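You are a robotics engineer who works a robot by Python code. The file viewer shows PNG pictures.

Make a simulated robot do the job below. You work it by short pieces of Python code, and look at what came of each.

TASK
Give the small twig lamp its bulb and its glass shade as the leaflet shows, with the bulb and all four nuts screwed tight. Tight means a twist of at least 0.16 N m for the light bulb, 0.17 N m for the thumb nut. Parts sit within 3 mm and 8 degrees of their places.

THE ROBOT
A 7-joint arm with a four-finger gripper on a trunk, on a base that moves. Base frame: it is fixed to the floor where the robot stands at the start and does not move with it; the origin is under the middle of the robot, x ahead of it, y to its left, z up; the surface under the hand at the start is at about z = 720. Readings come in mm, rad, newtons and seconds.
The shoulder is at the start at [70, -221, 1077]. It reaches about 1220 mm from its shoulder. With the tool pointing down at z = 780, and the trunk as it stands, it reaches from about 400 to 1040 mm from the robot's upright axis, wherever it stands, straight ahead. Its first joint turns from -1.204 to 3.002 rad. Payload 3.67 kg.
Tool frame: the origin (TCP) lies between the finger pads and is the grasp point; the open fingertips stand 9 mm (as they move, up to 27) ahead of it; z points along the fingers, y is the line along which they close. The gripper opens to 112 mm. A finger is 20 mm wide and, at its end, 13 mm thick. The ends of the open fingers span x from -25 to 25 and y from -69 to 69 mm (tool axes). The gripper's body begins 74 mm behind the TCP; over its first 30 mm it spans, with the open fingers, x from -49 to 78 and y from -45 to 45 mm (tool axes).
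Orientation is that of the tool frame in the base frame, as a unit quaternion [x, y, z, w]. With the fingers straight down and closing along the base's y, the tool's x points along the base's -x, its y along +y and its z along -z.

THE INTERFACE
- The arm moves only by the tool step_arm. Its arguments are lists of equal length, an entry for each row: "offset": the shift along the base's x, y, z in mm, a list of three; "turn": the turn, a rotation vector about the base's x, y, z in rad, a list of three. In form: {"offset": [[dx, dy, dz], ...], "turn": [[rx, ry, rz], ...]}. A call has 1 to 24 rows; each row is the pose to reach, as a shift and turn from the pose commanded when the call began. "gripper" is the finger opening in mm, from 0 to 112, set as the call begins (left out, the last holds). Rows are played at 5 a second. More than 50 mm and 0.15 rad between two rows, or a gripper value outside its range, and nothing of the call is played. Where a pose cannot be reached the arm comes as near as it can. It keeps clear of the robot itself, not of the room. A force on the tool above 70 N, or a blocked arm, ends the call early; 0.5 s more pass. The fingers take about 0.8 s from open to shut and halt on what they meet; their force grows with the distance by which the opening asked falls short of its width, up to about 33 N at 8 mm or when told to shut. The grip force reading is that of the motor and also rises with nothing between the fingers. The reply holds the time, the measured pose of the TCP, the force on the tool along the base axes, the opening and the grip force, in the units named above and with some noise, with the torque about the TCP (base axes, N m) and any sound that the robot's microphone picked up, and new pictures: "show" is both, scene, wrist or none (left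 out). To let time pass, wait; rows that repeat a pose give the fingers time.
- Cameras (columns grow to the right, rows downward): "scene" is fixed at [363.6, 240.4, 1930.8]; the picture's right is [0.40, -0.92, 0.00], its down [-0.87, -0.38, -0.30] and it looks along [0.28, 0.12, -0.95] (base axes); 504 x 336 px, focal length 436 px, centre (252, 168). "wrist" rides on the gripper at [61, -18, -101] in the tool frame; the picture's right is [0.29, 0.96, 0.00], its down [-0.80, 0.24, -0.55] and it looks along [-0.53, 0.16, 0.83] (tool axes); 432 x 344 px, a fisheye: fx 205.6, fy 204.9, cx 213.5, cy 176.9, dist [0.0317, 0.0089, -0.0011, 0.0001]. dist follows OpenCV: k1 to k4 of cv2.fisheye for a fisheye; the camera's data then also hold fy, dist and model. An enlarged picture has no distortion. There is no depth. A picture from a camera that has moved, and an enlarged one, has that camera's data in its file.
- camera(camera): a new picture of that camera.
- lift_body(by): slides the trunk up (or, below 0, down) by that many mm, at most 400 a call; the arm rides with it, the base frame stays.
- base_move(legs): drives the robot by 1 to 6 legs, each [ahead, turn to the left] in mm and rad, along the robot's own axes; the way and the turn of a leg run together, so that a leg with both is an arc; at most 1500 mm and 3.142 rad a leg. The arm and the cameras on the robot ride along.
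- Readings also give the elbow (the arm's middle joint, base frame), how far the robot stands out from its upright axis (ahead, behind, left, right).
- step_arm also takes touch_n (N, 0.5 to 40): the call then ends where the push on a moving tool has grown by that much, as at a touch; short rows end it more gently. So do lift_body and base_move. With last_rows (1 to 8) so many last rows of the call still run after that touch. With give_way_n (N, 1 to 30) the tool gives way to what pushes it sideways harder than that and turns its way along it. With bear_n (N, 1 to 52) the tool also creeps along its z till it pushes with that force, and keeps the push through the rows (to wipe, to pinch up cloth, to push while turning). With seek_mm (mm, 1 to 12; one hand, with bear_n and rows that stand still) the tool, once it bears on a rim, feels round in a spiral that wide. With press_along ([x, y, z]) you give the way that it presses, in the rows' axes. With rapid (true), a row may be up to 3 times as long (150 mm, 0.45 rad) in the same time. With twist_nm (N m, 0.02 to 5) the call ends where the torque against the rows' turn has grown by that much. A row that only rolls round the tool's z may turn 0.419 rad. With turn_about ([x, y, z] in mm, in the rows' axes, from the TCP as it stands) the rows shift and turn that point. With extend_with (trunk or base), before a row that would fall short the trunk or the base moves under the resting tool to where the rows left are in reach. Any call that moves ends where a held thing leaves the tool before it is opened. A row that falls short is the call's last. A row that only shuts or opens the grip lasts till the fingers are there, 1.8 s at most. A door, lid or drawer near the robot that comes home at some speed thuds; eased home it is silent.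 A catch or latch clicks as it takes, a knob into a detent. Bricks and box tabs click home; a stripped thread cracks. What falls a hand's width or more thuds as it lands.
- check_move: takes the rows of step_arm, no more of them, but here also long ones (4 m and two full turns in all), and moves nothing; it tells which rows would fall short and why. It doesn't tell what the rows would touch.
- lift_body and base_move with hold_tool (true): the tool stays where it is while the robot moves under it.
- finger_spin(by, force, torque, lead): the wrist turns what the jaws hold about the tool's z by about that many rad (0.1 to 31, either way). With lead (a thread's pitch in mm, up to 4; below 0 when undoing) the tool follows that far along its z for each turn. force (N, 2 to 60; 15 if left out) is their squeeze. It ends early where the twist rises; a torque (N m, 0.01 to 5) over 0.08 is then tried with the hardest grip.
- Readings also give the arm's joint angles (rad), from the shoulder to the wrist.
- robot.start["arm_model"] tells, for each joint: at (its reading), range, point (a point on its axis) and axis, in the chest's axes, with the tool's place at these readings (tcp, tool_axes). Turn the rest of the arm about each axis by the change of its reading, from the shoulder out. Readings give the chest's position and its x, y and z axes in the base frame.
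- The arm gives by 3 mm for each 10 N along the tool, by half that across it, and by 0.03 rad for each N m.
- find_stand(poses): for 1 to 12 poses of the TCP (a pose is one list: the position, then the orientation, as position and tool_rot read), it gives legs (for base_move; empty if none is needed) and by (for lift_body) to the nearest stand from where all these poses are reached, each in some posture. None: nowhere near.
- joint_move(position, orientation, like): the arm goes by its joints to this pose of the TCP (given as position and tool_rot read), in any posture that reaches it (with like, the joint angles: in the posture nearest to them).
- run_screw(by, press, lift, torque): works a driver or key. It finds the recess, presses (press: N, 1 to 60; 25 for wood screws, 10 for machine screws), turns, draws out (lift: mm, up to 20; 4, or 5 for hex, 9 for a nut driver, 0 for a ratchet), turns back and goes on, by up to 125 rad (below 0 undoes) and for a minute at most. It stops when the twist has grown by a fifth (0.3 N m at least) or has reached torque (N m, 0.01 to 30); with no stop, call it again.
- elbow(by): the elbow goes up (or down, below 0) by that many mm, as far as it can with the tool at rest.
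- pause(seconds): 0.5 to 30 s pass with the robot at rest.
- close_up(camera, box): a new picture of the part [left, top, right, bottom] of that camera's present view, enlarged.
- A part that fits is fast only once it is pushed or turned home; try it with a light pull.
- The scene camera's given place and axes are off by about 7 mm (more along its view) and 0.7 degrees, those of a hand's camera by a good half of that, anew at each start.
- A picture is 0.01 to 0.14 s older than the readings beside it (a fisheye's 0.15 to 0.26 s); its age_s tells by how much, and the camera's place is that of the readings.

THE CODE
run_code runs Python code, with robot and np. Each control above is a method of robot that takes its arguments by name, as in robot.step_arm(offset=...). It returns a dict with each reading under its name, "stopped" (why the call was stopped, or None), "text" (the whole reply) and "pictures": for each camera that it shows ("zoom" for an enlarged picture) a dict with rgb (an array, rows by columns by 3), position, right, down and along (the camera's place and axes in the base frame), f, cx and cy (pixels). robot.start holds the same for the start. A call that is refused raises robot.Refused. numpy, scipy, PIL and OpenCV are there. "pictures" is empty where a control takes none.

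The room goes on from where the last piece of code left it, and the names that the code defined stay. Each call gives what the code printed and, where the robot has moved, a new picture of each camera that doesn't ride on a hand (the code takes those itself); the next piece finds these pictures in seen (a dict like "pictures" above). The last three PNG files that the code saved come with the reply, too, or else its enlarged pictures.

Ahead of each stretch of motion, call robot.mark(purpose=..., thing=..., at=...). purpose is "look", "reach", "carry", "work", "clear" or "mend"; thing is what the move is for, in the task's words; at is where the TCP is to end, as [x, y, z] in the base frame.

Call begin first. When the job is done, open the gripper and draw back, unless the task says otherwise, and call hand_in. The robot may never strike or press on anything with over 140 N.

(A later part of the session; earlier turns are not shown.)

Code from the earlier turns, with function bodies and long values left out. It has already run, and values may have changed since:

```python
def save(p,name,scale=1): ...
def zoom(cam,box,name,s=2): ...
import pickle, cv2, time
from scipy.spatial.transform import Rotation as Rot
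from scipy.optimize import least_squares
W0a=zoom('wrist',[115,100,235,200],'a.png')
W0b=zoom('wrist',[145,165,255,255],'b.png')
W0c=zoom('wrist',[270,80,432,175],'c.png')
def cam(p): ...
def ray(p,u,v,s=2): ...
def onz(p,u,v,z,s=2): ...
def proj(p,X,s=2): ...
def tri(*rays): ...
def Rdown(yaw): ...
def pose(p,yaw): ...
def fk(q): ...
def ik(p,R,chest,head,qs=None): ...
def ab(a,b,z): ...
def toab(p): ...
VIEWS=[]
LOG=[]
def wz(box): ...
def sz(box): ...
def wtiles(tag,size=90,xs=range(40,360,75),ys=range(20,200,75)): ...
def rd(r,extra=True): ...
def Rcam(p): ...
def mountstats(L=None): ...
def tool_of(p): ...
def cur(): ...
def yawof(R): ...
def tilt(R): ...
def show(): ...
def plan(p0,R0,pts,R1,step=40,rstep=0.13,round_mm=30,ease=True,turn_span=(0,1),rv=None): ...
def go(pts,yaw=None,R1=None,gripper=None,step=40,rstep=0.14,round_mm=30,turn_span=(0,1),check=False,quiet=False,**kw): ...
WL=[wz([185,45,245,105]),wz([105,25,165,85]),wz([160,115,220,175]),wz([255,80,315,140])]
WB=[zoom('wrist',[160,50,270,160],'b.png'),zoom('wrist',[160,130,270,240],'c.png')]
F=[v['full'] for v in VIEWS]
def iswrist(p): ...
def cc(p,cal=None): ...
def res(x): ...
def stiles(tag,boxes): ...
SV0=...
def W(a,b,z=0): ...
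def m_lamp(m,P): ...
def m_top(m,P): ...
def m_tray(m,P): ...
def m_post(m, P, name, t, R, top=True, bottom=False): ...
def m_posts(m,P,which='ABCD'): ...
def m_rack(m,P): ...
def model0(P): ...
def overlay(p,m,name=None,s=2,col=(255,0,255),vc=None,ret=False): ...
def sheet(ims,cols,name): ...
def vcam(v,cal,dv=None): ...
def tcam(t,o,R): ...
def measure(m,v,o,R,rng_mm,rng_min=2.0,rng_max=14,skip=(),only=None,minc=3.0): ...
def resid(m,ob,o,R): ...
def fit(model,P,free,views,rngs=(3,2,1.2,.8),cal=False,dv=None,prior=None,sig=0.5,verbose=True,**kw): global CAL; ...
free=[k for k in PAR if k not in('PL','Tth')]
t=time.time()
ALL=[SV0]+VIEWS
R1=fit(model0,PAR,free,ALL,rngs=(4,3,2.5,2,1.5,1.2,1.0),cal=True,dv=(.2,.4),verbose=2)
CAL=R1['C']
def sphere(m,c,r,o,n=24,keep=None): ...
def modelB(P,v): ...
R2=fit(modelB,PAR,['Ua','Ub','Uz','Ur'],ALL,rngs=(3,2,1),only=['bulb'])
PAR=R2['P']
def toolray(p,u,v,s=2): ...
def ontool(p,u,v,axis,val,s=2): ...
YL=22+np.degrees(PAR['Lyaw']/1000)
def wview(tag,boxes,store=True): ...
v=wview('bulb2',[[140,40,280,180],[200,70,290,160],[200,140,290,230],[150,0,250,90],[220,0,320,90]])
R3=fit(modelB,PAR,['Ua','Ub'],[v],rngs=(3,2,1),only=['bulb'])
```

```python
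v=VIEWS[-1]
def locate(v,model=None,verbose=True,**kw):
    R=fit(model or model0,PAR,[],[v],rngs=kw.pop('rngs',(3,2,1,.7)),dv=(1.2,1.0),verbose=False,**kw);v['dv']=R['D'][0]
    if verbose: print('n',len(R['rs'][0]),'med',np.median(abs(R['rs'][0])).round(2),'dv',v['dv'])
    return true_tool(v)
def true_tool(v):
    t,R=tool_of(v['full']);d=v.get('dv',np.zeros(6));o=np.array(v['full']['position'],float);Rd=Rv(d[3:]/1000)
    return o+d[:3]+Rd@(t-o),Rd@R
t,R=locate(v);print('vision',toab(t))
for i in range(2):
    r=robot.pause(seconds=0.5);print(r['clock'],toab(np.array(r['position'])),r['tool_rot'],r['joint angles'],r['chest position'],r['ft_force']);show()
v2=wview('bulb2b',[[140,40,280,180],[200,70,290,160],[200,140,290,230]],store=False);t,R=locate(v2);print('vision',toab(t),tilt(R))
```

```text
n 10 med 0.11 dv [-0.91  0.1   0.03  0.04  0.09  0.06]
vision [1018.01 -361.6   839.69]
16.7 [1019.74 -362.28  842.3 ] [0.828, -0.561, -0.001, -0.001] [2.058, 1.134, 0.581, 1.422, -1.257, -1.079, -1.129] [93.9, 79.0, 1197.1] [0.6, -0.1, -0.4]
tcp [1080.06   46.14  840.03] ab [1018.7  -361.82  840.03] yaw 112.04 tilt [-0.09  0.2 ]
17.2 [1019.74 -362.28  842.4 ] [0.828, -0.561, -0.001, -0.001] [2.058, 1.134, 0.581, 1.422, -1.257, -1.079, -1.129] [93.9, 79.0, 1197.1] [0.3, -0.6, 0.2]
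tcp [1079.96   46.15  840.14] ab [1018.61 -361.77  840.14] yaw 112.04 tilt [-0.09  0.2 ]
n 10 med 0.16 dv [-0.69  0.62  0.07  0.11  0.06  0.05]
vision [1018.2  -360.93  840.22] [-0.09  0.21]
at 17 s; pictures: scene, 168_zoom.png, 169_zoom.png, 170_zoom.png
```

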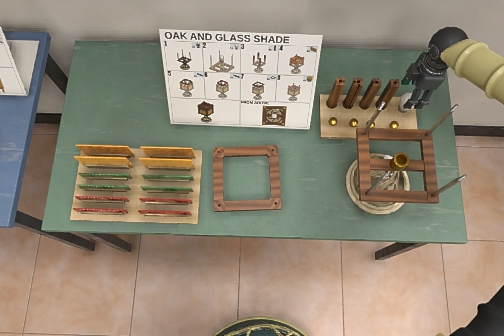

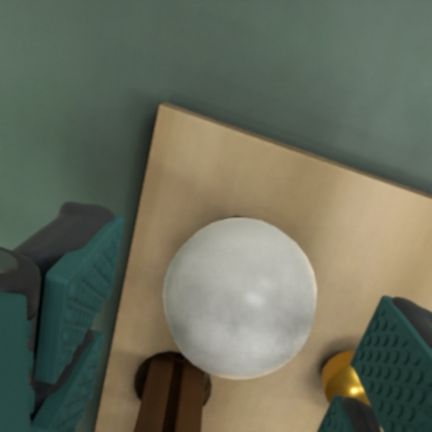

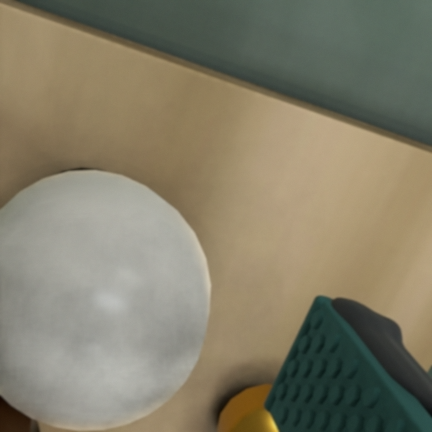

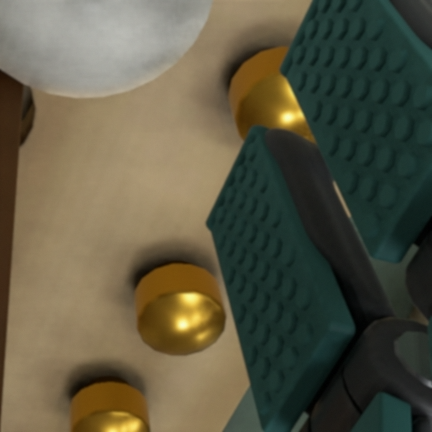

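```python
def modelAll(P,v):
    m=M();m_lamp(m,P);m_top(m,P);m_tray(m,P);m_posts(m,P);m_rack(m,P)
    m.name='bulb';sphere(m,W(P['Ua'],P['Ub'],P['Uz']),P['Ur'],vcam(v,CAL,v.get('dv'))[0],16);return m.done()
ALL=[SV0]+VIEWS
VIEWS[-1]['mask']=gripmask(VIEWS[-1]['full'],2);VIEWS[-1]['mask'][:200,165:250]=False
free=[k for k in PAR if k not in('PL','Tth','Ka')]
R1=fit(modelAll,PAR,free,ALL,rngs=(1.5,1.0),cal=True,dv=(1.5,1.5),verbose=2)
for (r,p) in LOG: print(np.array(r['position'])-tool_of(p)[0], 1000*Rot.from_matrix(Rot.from_quat(r['tool_rot']).as_matrix()@tool_of(p)[1].T).as_rotvec())
```

```text
n [546, 445, 270, 406, 424, 120, 30] med [0.24, 0.26, 0.21, 0.23, 0.27, 0.2, 0.18]
La=779.70(1.09), Lb=-273.61(1.10), Lyaw=-7.89(1.95), Lz=904.28(2.18), LH=95.71(0.21), LI=68.15(0.15), Ls=79.94(0.17), Lth=15.05(0.23), Lw=3.67(0.02), Lsh=1050.61(2.13), Ltip=1079.20(2.12), Lr=2.71(0.06), Lrt=2.02(0.04), Sz=938.25(2.17), Sro=18.39(0.07), Sri=13.20(0.06), Ta=787.28(1.01), Tb=105.44(1.01), Tz=732.30(2.30), Tyaw=61.18(2.02), TH=95.73(0.21), TI=68.10(0.16), Tr=3.58(0.06), Ya=986.05(1.04), Yb=-257.05(1.06), Yz=736.74(2.31), Yyaw=-7.30(2.23), Yha=69.93(0.19), Yhb=144.77(0.32), Pw=11.89(0.03), Pg=2.42(0.06), Pd=4.84(0.10), Pb=4.23(0.06), Pz=873.71(2.20), Aa=1026.74(0.97), Ab=-147.57(0.97), Ba=1026.49(0.99), Bb=-197.45(1.01), Ca=1026.14(1.03), Cb=-247.42(1.05), Da=1025.82(1.07), Db=-297.34(1.10), Ayaw=0.25(5.65), Byaw=-5.52(5.05), Cyaw=-8.54(5.04), Dyaw=-6.90(4.90), Kb=418.80(1.37), Kz=724.07(2.33), Kyaw=-7.15(2.15), Kha=108.68(1.40), Khb=179.74(0.40), Ua=1015.44(1.14), Ub=-362.37(1.18), Uz=786.88(2.27), Ur=23.68(0.08)
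{'w': array([-0.36,  2.1 ,  2.75, -9.04,  2.6 ,  2.86]), 's': array([-0.03, -0.06, -6.88,  6.  ,  6.23,  5.3 ])} [1.07 1.48 1.88 0.76 1.28 1.71 1.44 1.34 2.78 0.48 0.72 1.85]
scene0 [-0. -0.  0. -0. -0. -0.]
start [ 0.76 -0.1   1.38 -0.78 -0.42 -0.26]
afterbase [-0.23  0.8  -0.78 -1.21 -0.    0.78]
way0 [ 0.49 -0.31 -1.01  0.78  1.96 -1.07]
way1 [-0.53 -1.29 -0.88  1.35 -0.21 -0.27]
overbulb [0.39 0.8  0.12 0.4  0.12 0.6 ]
bulb2 [-0.77  0.21  0.89 -0.21 -0.05  0.15]
[ 1.84 -1.96  1.82] [-0.64 -2.49 -4.89]
[-0.12  0.15  0.01] [ 0.15 -0.1  -0.01]
[-0.14  0.13 -0.01] [-0.15  0.1   0.01]
[0.1  0.7  0.67] [ 0.82  0.06 -6.49]
[-1.11 -0.74  0.09] [ 0.32  0.05 -5.88]
[0.55 0.14 0.88] [-0.08  1.26 -2.53]
[ 1.14 -0.09  2.25] [-1.79 -0.97 -4.67]
at 17 s; pictures: none, as the robot has not moved
```

```python
ts,Rs=mountstats([LOG[i] for i in (0,1,3,4,5,6)]);MT=ts.mean(0);MR=Rs.mean().as_matrix();print(MT,np.round(MR,4).tolist())
PAR=R1['P'];CAL=R1['C']
for v,d in zip(ALL,R1['D']): v['dv']=d
def m_fing(m,P,v,op,zt):
    t,R=true_tool(v);m.at('fing',t,R);y=op/2+P['Fy']
    for sy in(-1,1):
        for sx in(-1,1):
            x0,x1=sx*P['Fg'],sx*P['Fx']
            m.seg((x0,sy*y,zt),(x1,sy*y,zt),3,0,.15)
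            for x in(x0,x1): m.seg((x,sy*y,zt-2),(x,sy*y,zt-34),4,0,.02)
            m.box(((x0+x1)/2,sy*(y+6.5),zt-22),(abs(x1-x0)/2,6.5,22));m.box(((x0+x1)/2,sy*(y+4),zt-55),(abs(x1-x0)/2,8,10))
def modelF(P,v):
    m=M();m_fing(m,P,v,v['op'],P['Fz%d'%v['op']]);return m.done()
FV=[]
for i,op in[(2,112),(3,112),(4,80),(5,64)]:
    v=dict(VIEWS[i]);v['op']=op;v['mask']=np.zeros((344,432),bool);v['dv']=np.zeros(6);FV.append(v)
FV[-1]['tiles']=FV[-1]['tiles']+[wz([115,85,195,165]),wz([110,130,190,210]),wz([235,120,315,200]),wz([230,160,310,240])]
PF=dict(Fy=0,Fg=5,Fx=25,Fz112=7,Fz80=18,Fz64=22)
sheet([overlay(t,modelF(PF,FV[-1]),s=1.7,ret=True) for t in FV[-1]['tiles'][-4:]],2,'a.png')
```

```text
[  60.63  -18.46 -100.37] [[0.2873, -0.7982, -0.5295], [0.9579, 0.2395, 0.1587], [0.0001, -0.5528, 0.8333]]
at 17 s; pictures: a.png
```

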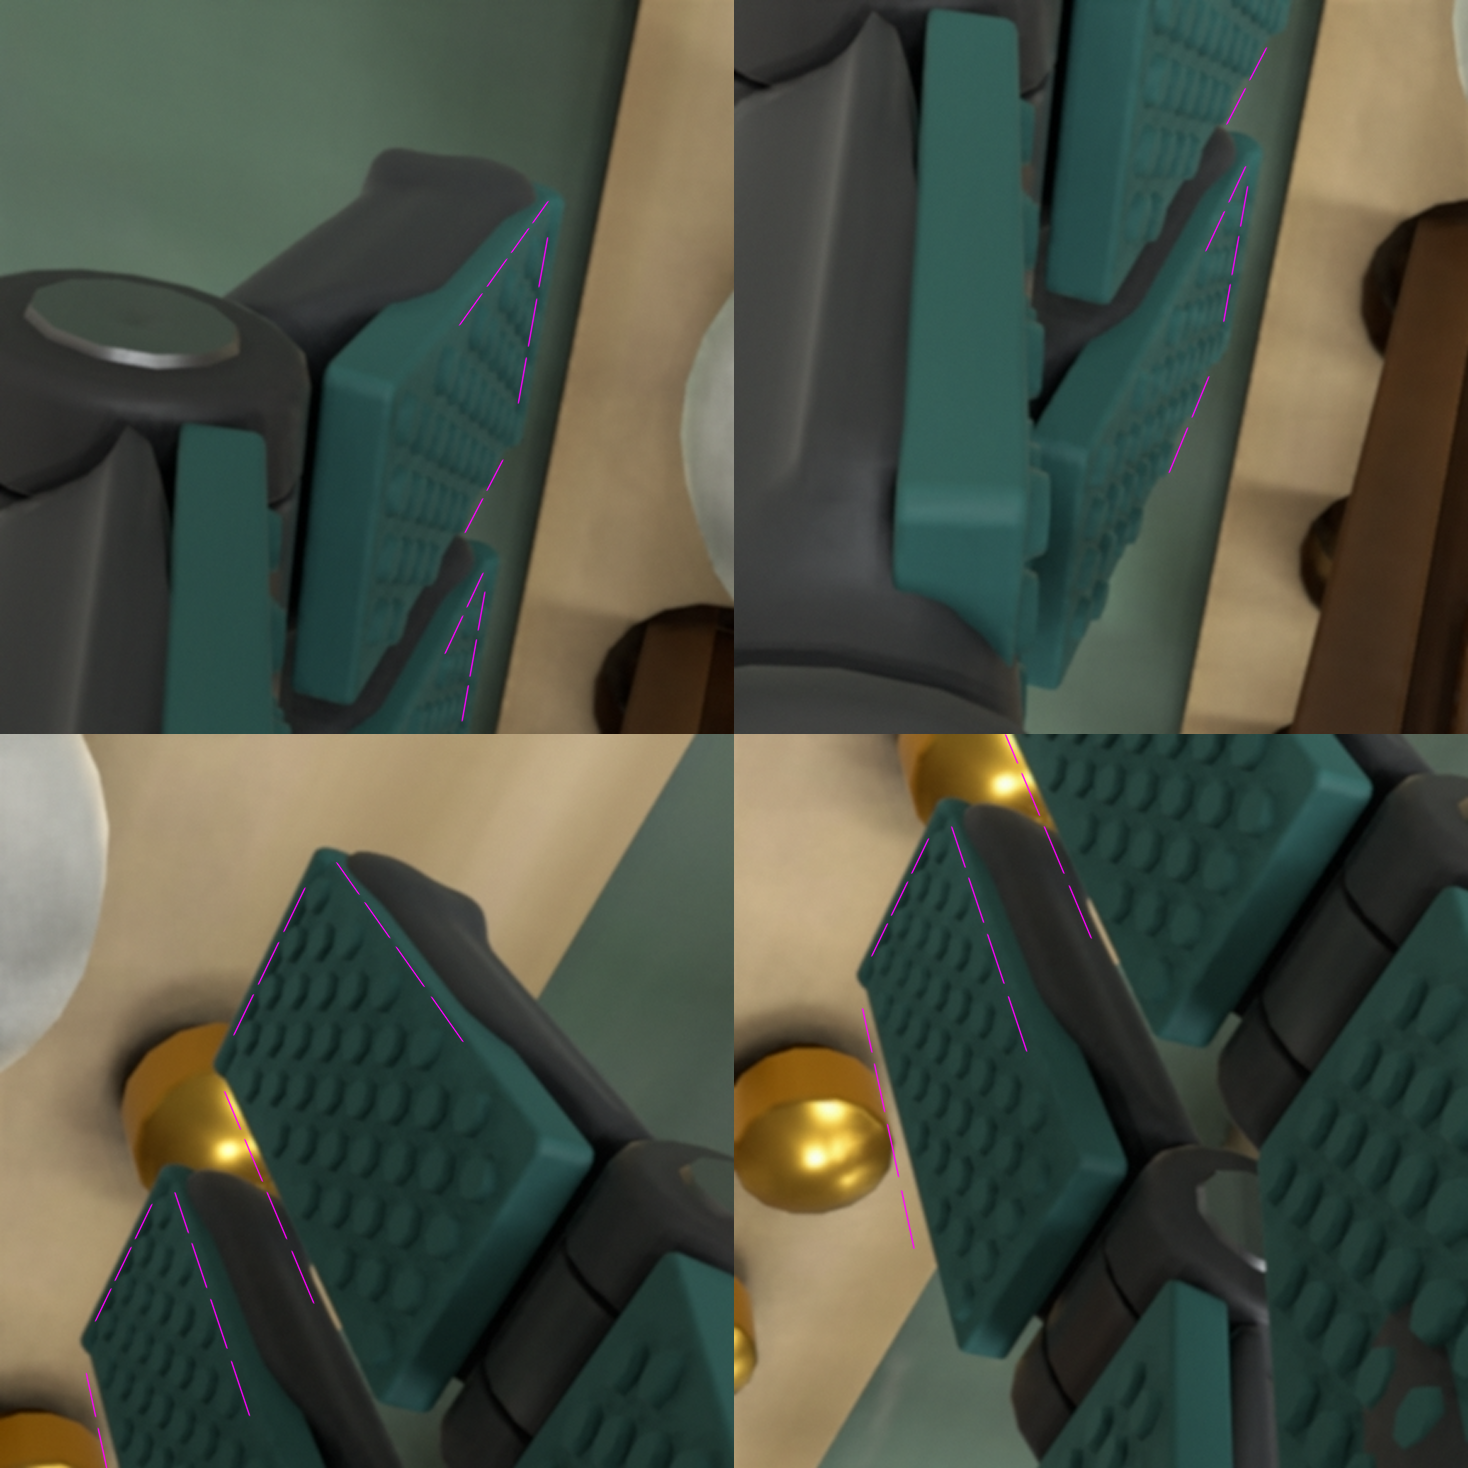

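```python
def move(d,rv=(0,0,0),n=None,step=25,hold=0,quiet=False,**kw):
    d=np.array(d,float);rv=np.array(rv,float)
    if n is None: n=int(max(1,np.ceil(np.linalg.norm(d)/step),np.ceil(np.linalg.norm(rv)/.12)))
    f=np.r_[np.arange(1,n+1)/n,np.ones(hold)]
    r=robot.step_arm(offset=(f[:,None]*d).tolist(),turn=(f[:,None]*rv).tolist(),**kw);rd(r)
    ex=[l for l in r['text'].split('\n') if not l.startswith(('clock','position','tool_rot','ft_','opening','grasp_force','joint','elbow','trunk','robot x','stands','chest'))]
    if ex: print(ex)
    if not quiet: show()
    return r
def grip(w,**kw): return move([0,0,0],n=1,gripper=float(w),**kw)
def rvto(R0,R1): return Rot.from_matrix(R1@R0.T).as_rotvec()
v=VIEWS[-1];t,R=true_tool(v);print(toab(t),tilt(R))
tgt=W(PAR['Ua'],PAR['Ub'],PAR['Uz']+12.5);print(toab(tgt))
r=move(tgt-t,rvto(R,Rdown(np.radians(112)).as_matrix())*.5,n=3,touch_n=6)
v=wview('bulb3',[[150,70,290,210]]);v['mask']=gripmask(v['full'],2);v['mask'][:200,175:250]=False
R3=fit(modelB,PAR,['Ua','Ub'],[v],rngs=(3,2,1),only=['bulb']);t,R=true_tool(v)
print('bulb in tool',R.T@(W(R3['P']['Ua'],R3['P']['Ub'],PAR['Uz'])-t));overlay(v['tiles'][0],R3['m'][0],'a.png')
```

```text
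[1018.55 -361.44  841.48] [-0.16  0.17]
[1015.44 -362.37  799.38]
stop: None | t 19.3 pos [1076.3, 41.5, 801.0] F [0.5, 0.5, -0.4] T [0.05, 0.0, 0.0] open 64.1 grip 0.0
tcp [1076.21   43.27  799.43] ab [1014.06 -363.03  799.43] yaw 111.88 tilt [-0.15  0.22]
n [29] med [2.14]
Ua=1016.09(0.07), Ub=-363.47(0.06)
bulb in tool [ 0.49 -2.05 12.54]
at 19 s; pictures: scene, a.png
```

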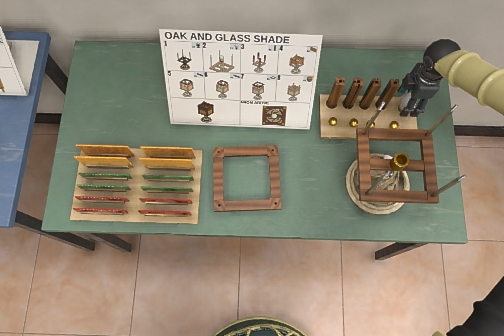

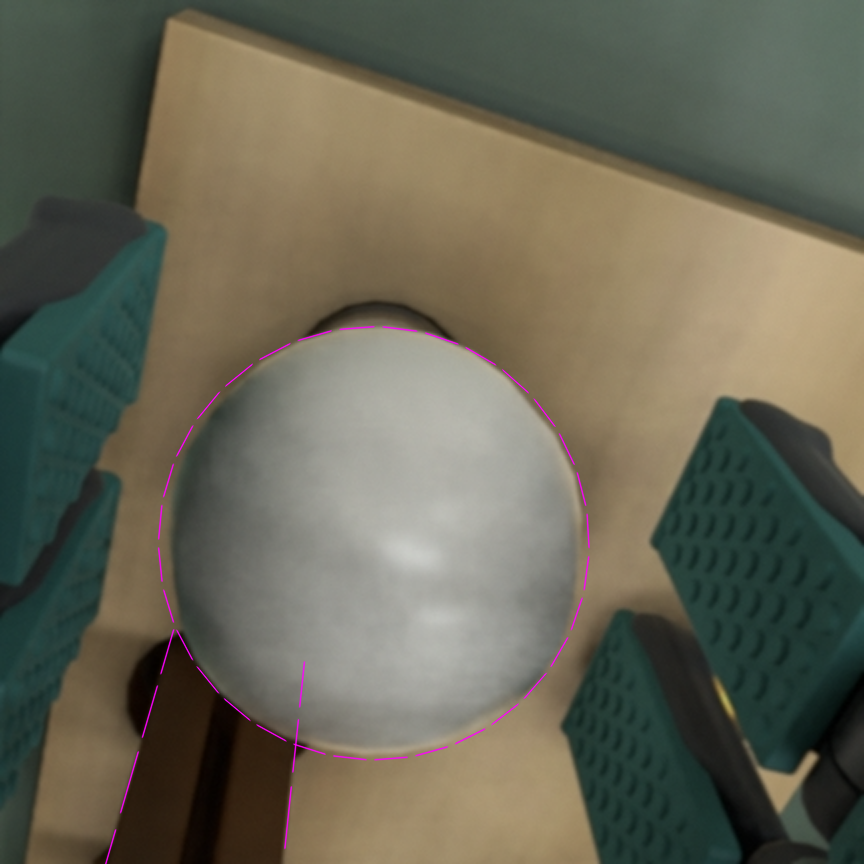

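```python
r=move(W(1.7,-0.4,0),n=1,hold=4,gripper=39)
v=wview('bulb4',[[150,70,290,210]],store=False);save(v['tiles'][0],'a.png',2)
```

```text
stop: None | t 20.4 pos [1076.3, 42.1, 801.0] F [-0.6, 0.3, 0.7] T [0.05, 0.04, 0.01] open 46.1 grip 19.5
['mean force: [0.5, 0.02, 2.51]']
tcp [1076.53   42.43  801.47] ab [1014.03 -363.93  801.47] yaw 111.99 tilt [-0.03 -0.1 ]
at 20 s; pictures: scene, a.png
```

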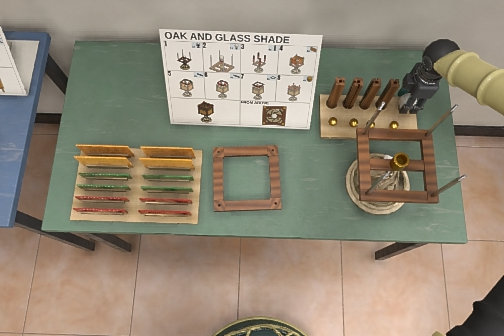

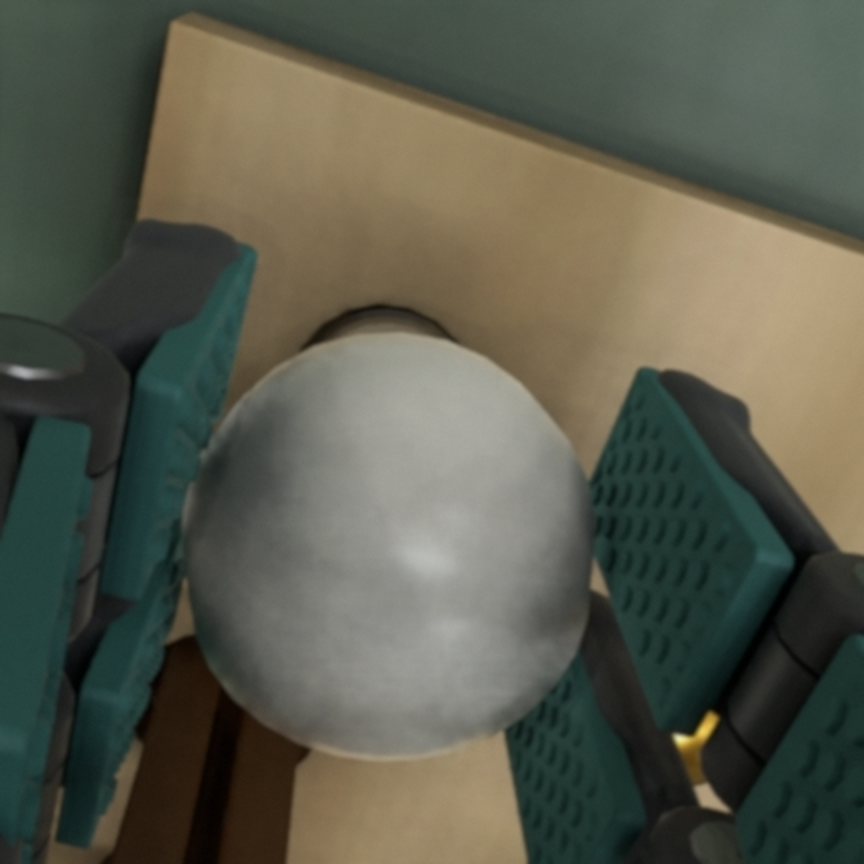

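```python
LC=W(PAR['La'],PAR['Lb'],0)
robot.mark(purpose='carry',thing='light bulb',at=(LC+[0,0,1000]).tolist())
p0,R0=cur();a0=toab(p0)
r=go([W(a0[0],a0[1],935),W(950,-285,1045),W(PAR['La'],PAR['Lb'],1045)],112,round_mm=50)
print(r['text'])
v=wview('sock1',[[150,40,290,180],[60,0,180,120],[160,0,280,90],[260,20,400,160],[280,110,420,250]]);save(v['full'],'a.png',2);save(v['tiles'][0],'b.png',2)
SB=zoom('scene',[370,115,454,171],'c.png',2)
```

```text
stop: None | t 23.4 pos [826.7, 39.4, 1045.1] F [-0.4, 0.3, -0.8] T [-0.01, 0.01, 0.0] open 46.1 grip 19.1
tcp [ 827.64   40.45 1045.54] ab [ 782.52 -272.54 1045.54] yaw 111.89 tilt [ 0.04 -0.19]
clock: 23.4
position: [826.7, 39.4, 1045.1]
tool_rot: [0.828, -0.561, 0.002, 0.001]
ft_force: [-0.4, 0.3, -0.8]
ft_torque: [-0.01, 0.01, 0.0]
opening: 46.1
grasp_force: 19.1
joint angles: [2.728, 1.545, 0.557, 2.135, -1.478, -1.681, -0.658]
elbow: [658.6, -409.1, 1212.0]
joints allow a turn about the tool's z of: [3.665, -2.269]
trunk travel left (down, up): [-645.0, 195.0]
robot x, y, heading: [91.1, 78.2, 0.709]
stands out: [587.0, 280.0, 300.0, 824.0]
chest position: [92.4, 79.3, 1195.0]
chest axes: [[0.7557, 0.6549, -0.0001], [-0.6549, 0.7557, 0.0008], [0.0006, -0.0005, 1.0]]
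at 23 s; pictures: scene, a.png, b.png, c.png
```

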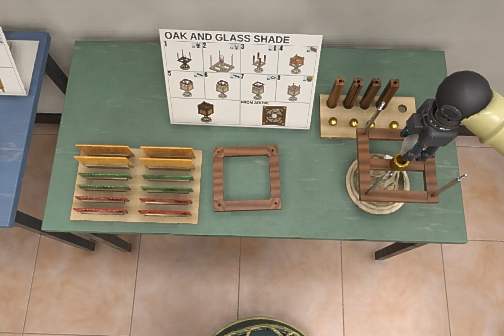

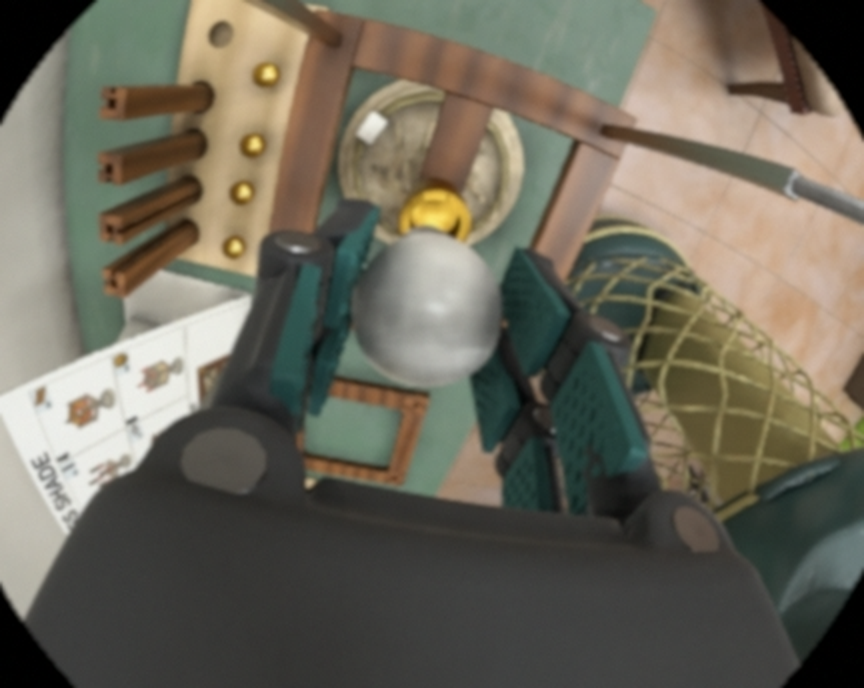

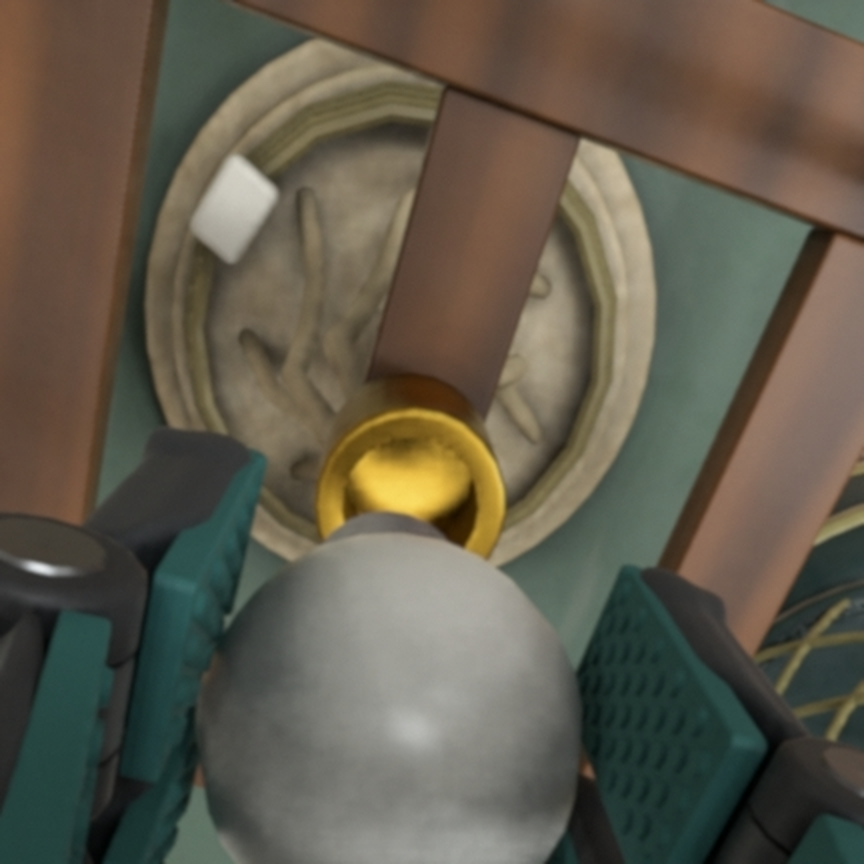

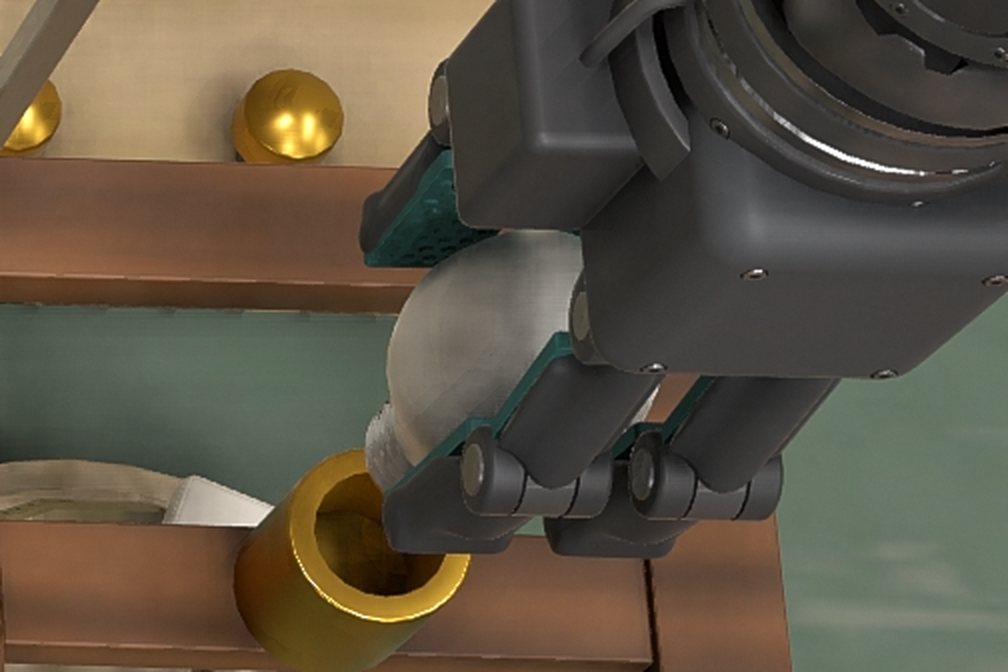

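```python
def modelH(P,v):
    m=M();m_lamp(m,P);m_tray(m,P);m_posts(m,P)
    t,R=true_tool(v);m.at('x',t,R);m.box((0,0,12),(25,25,25));m.box((0,0,50),(14,14,25));return m.done()
v=VIEWS[-1];t,R=locate(v,modelH);print(toab(t),tilt(R))
cz=wz([185,90,245,150]);v['tiles'].append(cz);cs=sz([392,140,419,158])
def modelC(P,u):
    m=M();m.at('cap',t,R);m.circ((P['cx'],P['cy'],P['cz']),P['cr'],40);m.name='globe';sphere(m,t+R@np.array([P['gx'],P['gy'],P['gz']]),P['gr'],vcam(u,CAL,u.get('dv'))[0],32)
    m.at('lamp',W(PAR['La'],PAR['Lb'],0),np.eye(3));m.circ((0,0,PAR['Sz']),PAR['Sro'],30);m.circ((0,0,PAR['Sz']),PAR['Sri'],30);return m.done()
PC=dict(cx=0,cy=0,cz=76,cr=12.6,gx=0,gy=0,gz=13,gr=23.4)
sv=dict(tag='s',tiles=[cs,SB],full=SV0['full'])
overlay(cz,modelC(PC,v),'a.png',vc=tcam(cz,*vcam(v,CAL,v['dv'])));overlay(cs,modelC(PC,sv),'b.png')
```

```text
n 224 med 0.34 dv [ 0.4   0.73  0.25  2.92 -3.32 -1.13]
[ 783.66 -271.85 1045.81] [ 0.23 -0.02]
at 23 s; pictures: a.png, b.png
```

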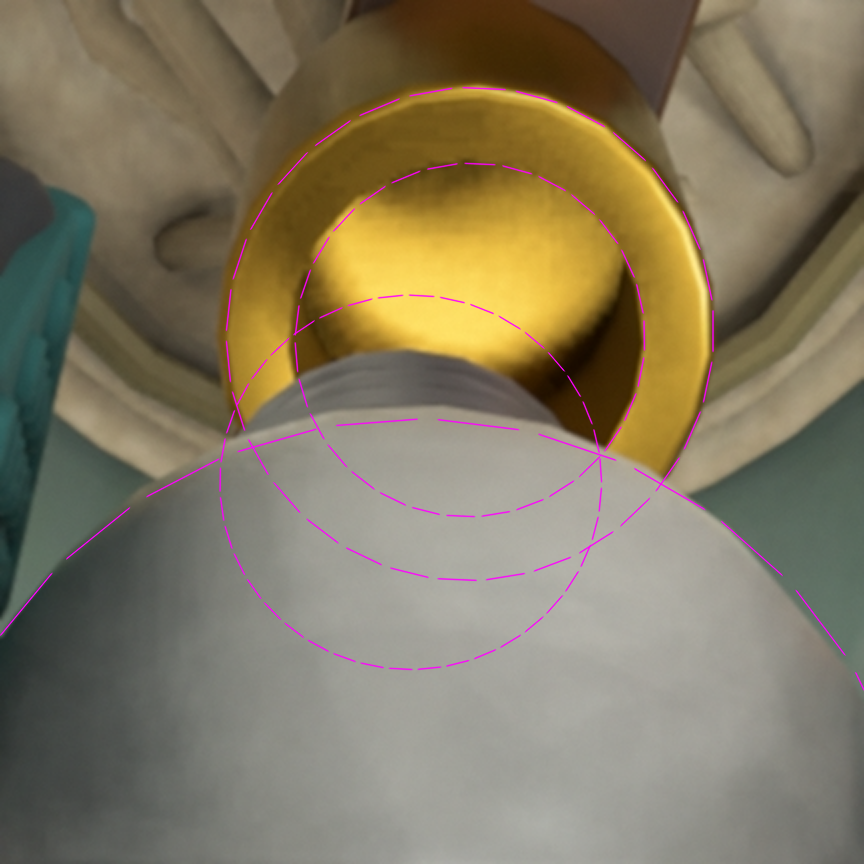

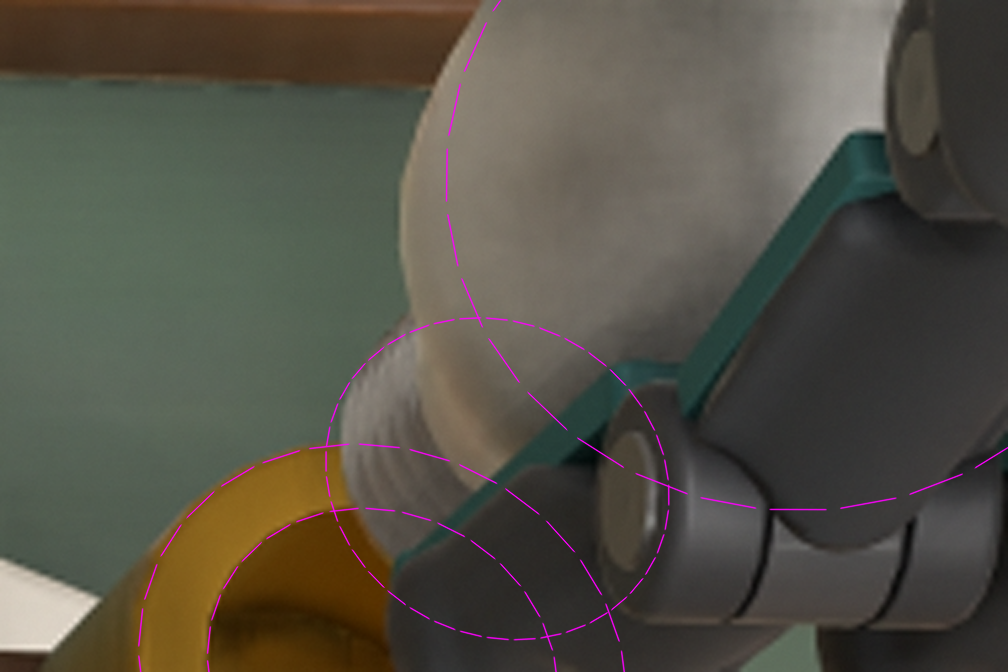

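```python
def circ_fit(obs,x0,r=None,pri=None):
    # obs: list of (camdict,[(u,v)...]); horizontal circle, centre x0 (base frame)
    def f(x):
        o=[]
        for q,uvs in obs:
            for u,v_ in uvs: o.append(np.linalg.norm((onz(q,u,v_,x[2])-x[:3])[:2])-(x[3] if r is None else r))
        return np.r_[np.array(o)/.15,(x[3]-x0[3])/(pri or 1)]
    s=least_squares(f,x0);return s.x,s.fun.round(1),np.sqrt(np.diag(np.linalg.inv(s.jac.T@s.jac)))
qw=tcam(cz,*vcam(v,CAL,v['dv']));qs=cc(cs)
obs=[(qw,[(245,425),(270,398),(300,378),(350,357),(400,350),(450,356),(500,377),(540,405),(560,425)]),(qs,[(365,365),(348,395),(341,430),(343,470),(355,510),(375,545),(392,562)])]
x,f_,sd=circ_fit(obs,np.r_[t+R@[0,0,70],12.6],pri=.5);print(toab(x[:3]),x[3],f_,sd,'in tool',R.T@(x[:3]-t))
v['mask']=gripmask(v['full'],1);v['mask'][110:195,178:250]=False
PC.update(gr=23.0,gz=14)
RC=fit(modelC,PC,['gx','gy','gz','gr'],[v],rngs=(2,1),only=['globe'])
overlay(v['tiles'][0],RC['m'][0],'a.png',vc=tcam(v['tiles'][0],*vcam(v,CAL,v['dv'])))
print('socket',PAR['La'],PAR['Lb'],PAR['Sz'])
```

```text
[ 783.96 -270.69  974.23] 11.876874898230618 [ 2.9  1.8  0.2 -0.9 -1.4 -1.5 -1.5  0.   1.4 -1.3 -0.9 -1.2 -1.   0.1  1.5  1.3 -1.4] [0.08 0.05 0.37 0.11] in tool [-1.29 -0.04 71.57]
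n [13] med [1.18]
gx=0.71(4.36), gy=-0.38(1.34), gz=14.46(8.73), gr=22.71(1.75)
socket 779.6974099760324 -273.6072627658458 938.2464196850412
at 23 s; pictures: a.png
```

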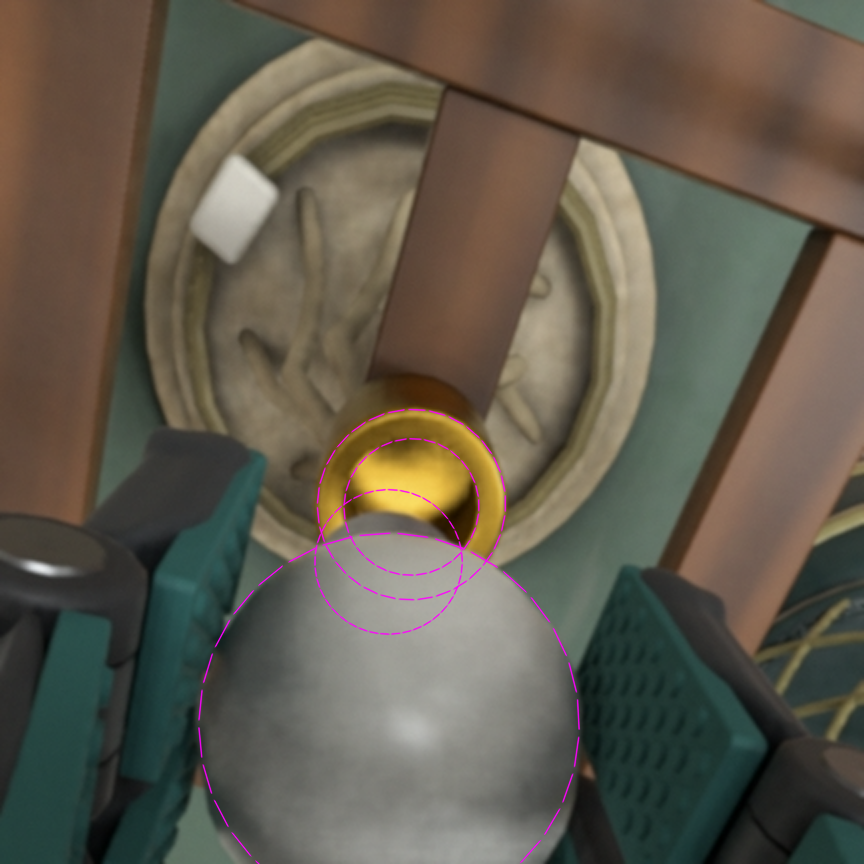

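```python
CMD=[]
_step=robot.step_arm
def stepper(**kw):
    before=LOG[-1];r=_step(**kw);CMD.append(dict(kw=kw,before=before,r=r,i=len(LOG)));return r
def move(d,rv=(0,0,0),n=None,step=25,hold=0,quiet=False,**kw):
    d=np.array(d,float);rv=np.array(rv,float)
    if n is None: n=int(max(1,np.ceil(np.linalg.norm(d)/step),np.ceil(np.linalg.norm(rv)/.12)))
    f=np.r_[np.arange(1,n+1)/n,np.ones(hold)]
    return rows((f[:,None]*d),(f[:,None]*rv),quiet=quiet,**kw)
def extra(r):
    ex=[l for l in r['text'].split('\n') if not l.startswith(('clock','position','tool_rot','ft_','opening','grasp_force','joint','elbow','trunk','robot x','stands','chest'))]
    if ex: print(ex)
def rows(O,T=None,quiet=False,**kw):
    O=np.array(O,float);T=np.zeros_like(O) if T is None else np.array(T,float)
    if kw.get('gripper') is not None: kw['gripper']=float(kw['gripper'])
    else: kw.pop('gripper',None)
    r=stepper(offset=O.tolist(),turn=T.tolist(),**kw);rd(r);extra(r)
    if not quiet: show()
    return r
def go(pts,yaw=None,R1=None,gripper=None,step=40,rstep=0.14,round_mm=30,turn_span=(0,1),check=False,quiet=False,frm=None,**kw):
    p0,R0=cur() if frm is None else frm
    if np.ndim(pts)==1: pts=[pts]
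    if R1 is None: R1=R0 if yaw is None else Rdown(np.radians(yaw)).as_matrix()
    O,T=plan(p0,R0,pts,R1,step,rstep,round_mm,True,turn_span)
    if check:
        print(len(O),robot.check_move(offset=O[:24].tolist(),turn=T[:24].tolist())['text']);return
    assert len(O)<=24,len(O)
    r=rows(O,T,quiet=quiet,gripper=gripper,**kw);print('q',r['joint angles'],'elbow',r['elbow']);return r
def locate(v,model=None,verbose=True,**kw):
    R=fit(model or model0,PAR,[],[v],rngs=kw.pop('rngs',(3,2,1,.7)),dv=(1.2,2.5),verbose=False,**kw);v['dv']=R['D'][0]
    t,Rm=true_tool(v)
    if verbose: print('n',len(R['rs'][0]),'med',np.median(abs(R['rs'][0])).round(2),'dv',v['dv'],'| true',toab(t),'yaw',round(np.degrees(yawof(Rm)),2),'tilt',tilt(Rm))
    return t,Rm
CAP=np.array([-1.0,0,71.6])
r=move(W(-4.2,-2.6,-20),n=2)
v=wview('sock2',[[150,40,290,180],[60,0,180,120],[160,0,280,90],[260,20,400,160],[185,90,245,150]]);t,R=locate(v,modelH)
print('cap-socket',toab(t+R@CAP-LC-[0,0,PAR['Sz']]));save(v['tiles'][-1],'a.png',2);zoom('scene',[385,140,421,172],'b.png')
```

```text
stop: None | t 24.2 pos [822.5, 34.1, 1023.4] F [-0.6, 0.2, -0.8] T [0.0, 0.02, 0.01] open 46.1 grip 19.0
tcp [ 823.73   35.05 1023.32] ab [ 776.88 -276.08 1023.32] yaw 111.96 tilt [-0.04 -0.16]
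n 192 med 0.26 dv [ 0.71  0.51  3.33  1.24 -1.96 -1.93] | true [ 778.07 -275.79 1026.63] yaw 111.85 tilt [ 0.07 -0.09]
cap-socket [-1.59 -1.32 16.78]
at 24 s; pictures: scene, a.png, b.png
```

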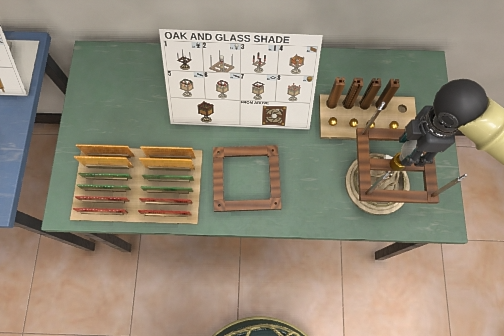

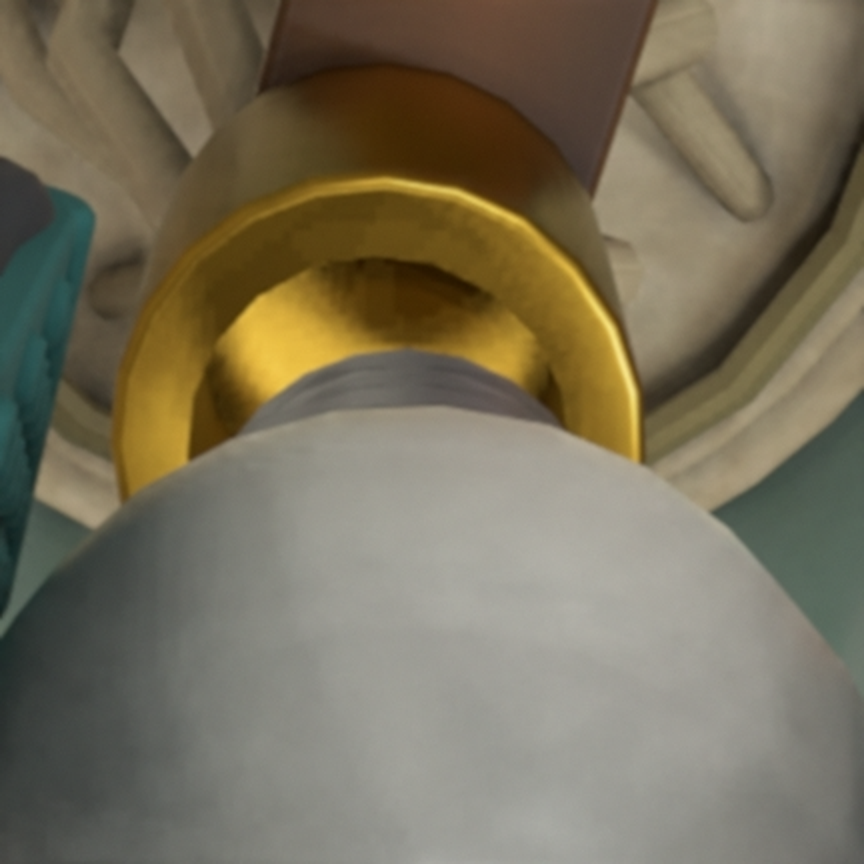

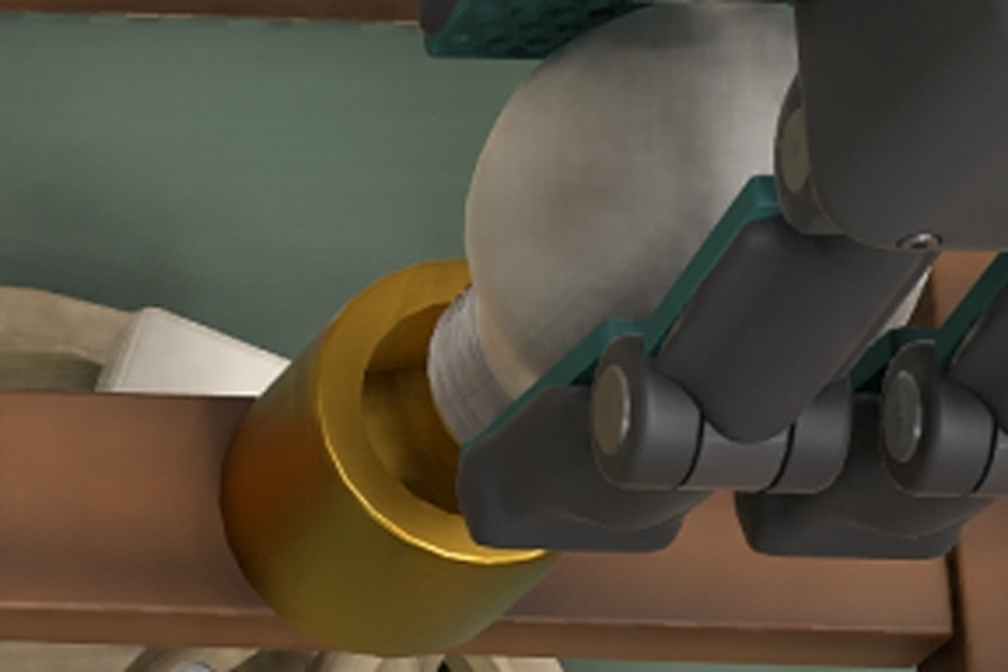

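```python
r=move(W(1.6,1.3,-12),n=2)
v=wview('sock3',[[150,40,290,180],[60,0,180,120],[160,0,280,90],[260,20,400,160],[185,90,245,150]]);t,R=locate(v,modelH)
print('cap-socket',toab(t+R@CAP-LC-[0,0,PAR['Sz']]));save(v['tiles'][-1],'a.png',2);zoom('scene',[385,140,421,172],'b.png')
```

```text
stop: None | t 24.9 pos [825.2, 35.7, 1011.5] F [0.2, -0.2, -0.3] T [0.01, 0.01, -0.03] open 46.1 grip 19.9
tcp [ 824.94   37.83 1011.23] ab [ 779.05 -273.95 1011.23] yaw 111.89 tilt [ 0.04 -0.08]
n 168 med 0.24 dv [ 1.01 -0.51  1.83 -0.59 -0.12 -1.01] | true [ 779.84 -274.84 1013.03] yaw 111.83 tilt [ 0.05 -0.12]
cap-socket [ 0.15 -0.39  3.18]
at 25 s; pictures: scene, a.png, b.png
```

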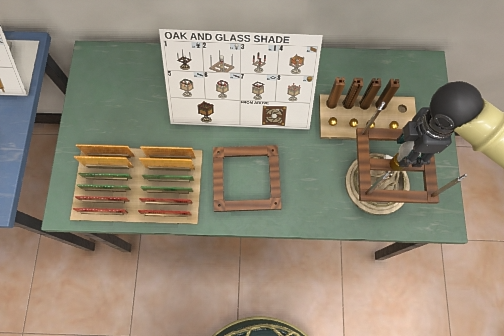

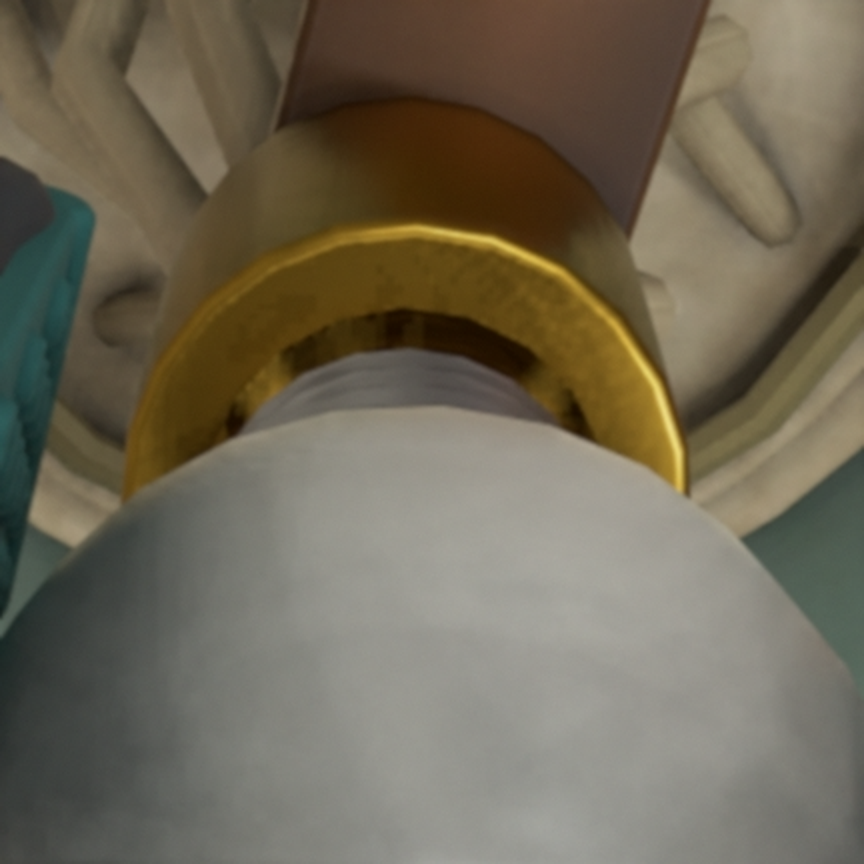

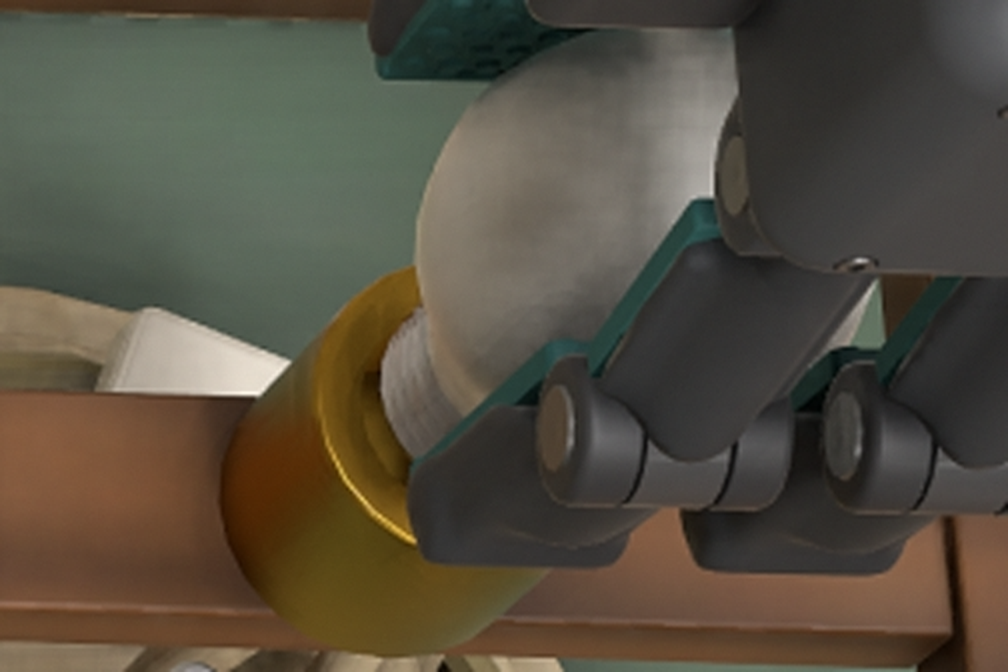

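```python
r=move(W(0,0.2,-24),n=14,touch_n=4)
v=wview('sock4',[[150,40,290,180],[60,0,180,120],[160,0,280,90],[260,20,400,160],[185,90,245,150]]);t,R=locate(v,modelH)
print('cap-socket',toab(t+R@CAP-LC-[0,0,PAR['Sz']]));save(v['tiles'][-1],'a.png',2);zoom('scene',[385,140,421,172],'b.png')
```

```text
stop: stopped in row 10: the force on the tool changed by as much as was asked; the commanded pose now lies on the row's line, as far along as the tool got | t 27.5 pos [825.1, 36.4, 997.2] F [3.0, -0.4, -0.1] T [-0.02, 0.02, -0.01] open 46.1 grip 19.6
["stopped in row 10: the force on the tool changed by as much as was asked; the commanded pose now lies on the row's line, as far along as the tool got"]
tcp [826.15  37.21 996.99] ab [ 779.94 -274.98  996.99] yaw 111.94 tilt [-0.04 -0.07]
n 138 med 0.23 dv [-0.25 -0.07  0.97 -0.38 -0.6  -1.75] | true [ 779.82 -274.98  997.92] yaw 111.84 tilt [-0.   -0.09]
cap-socket [  0.08  -0.48 -11.93]
at 28 s; pictures: scene, a.png, b.png
```

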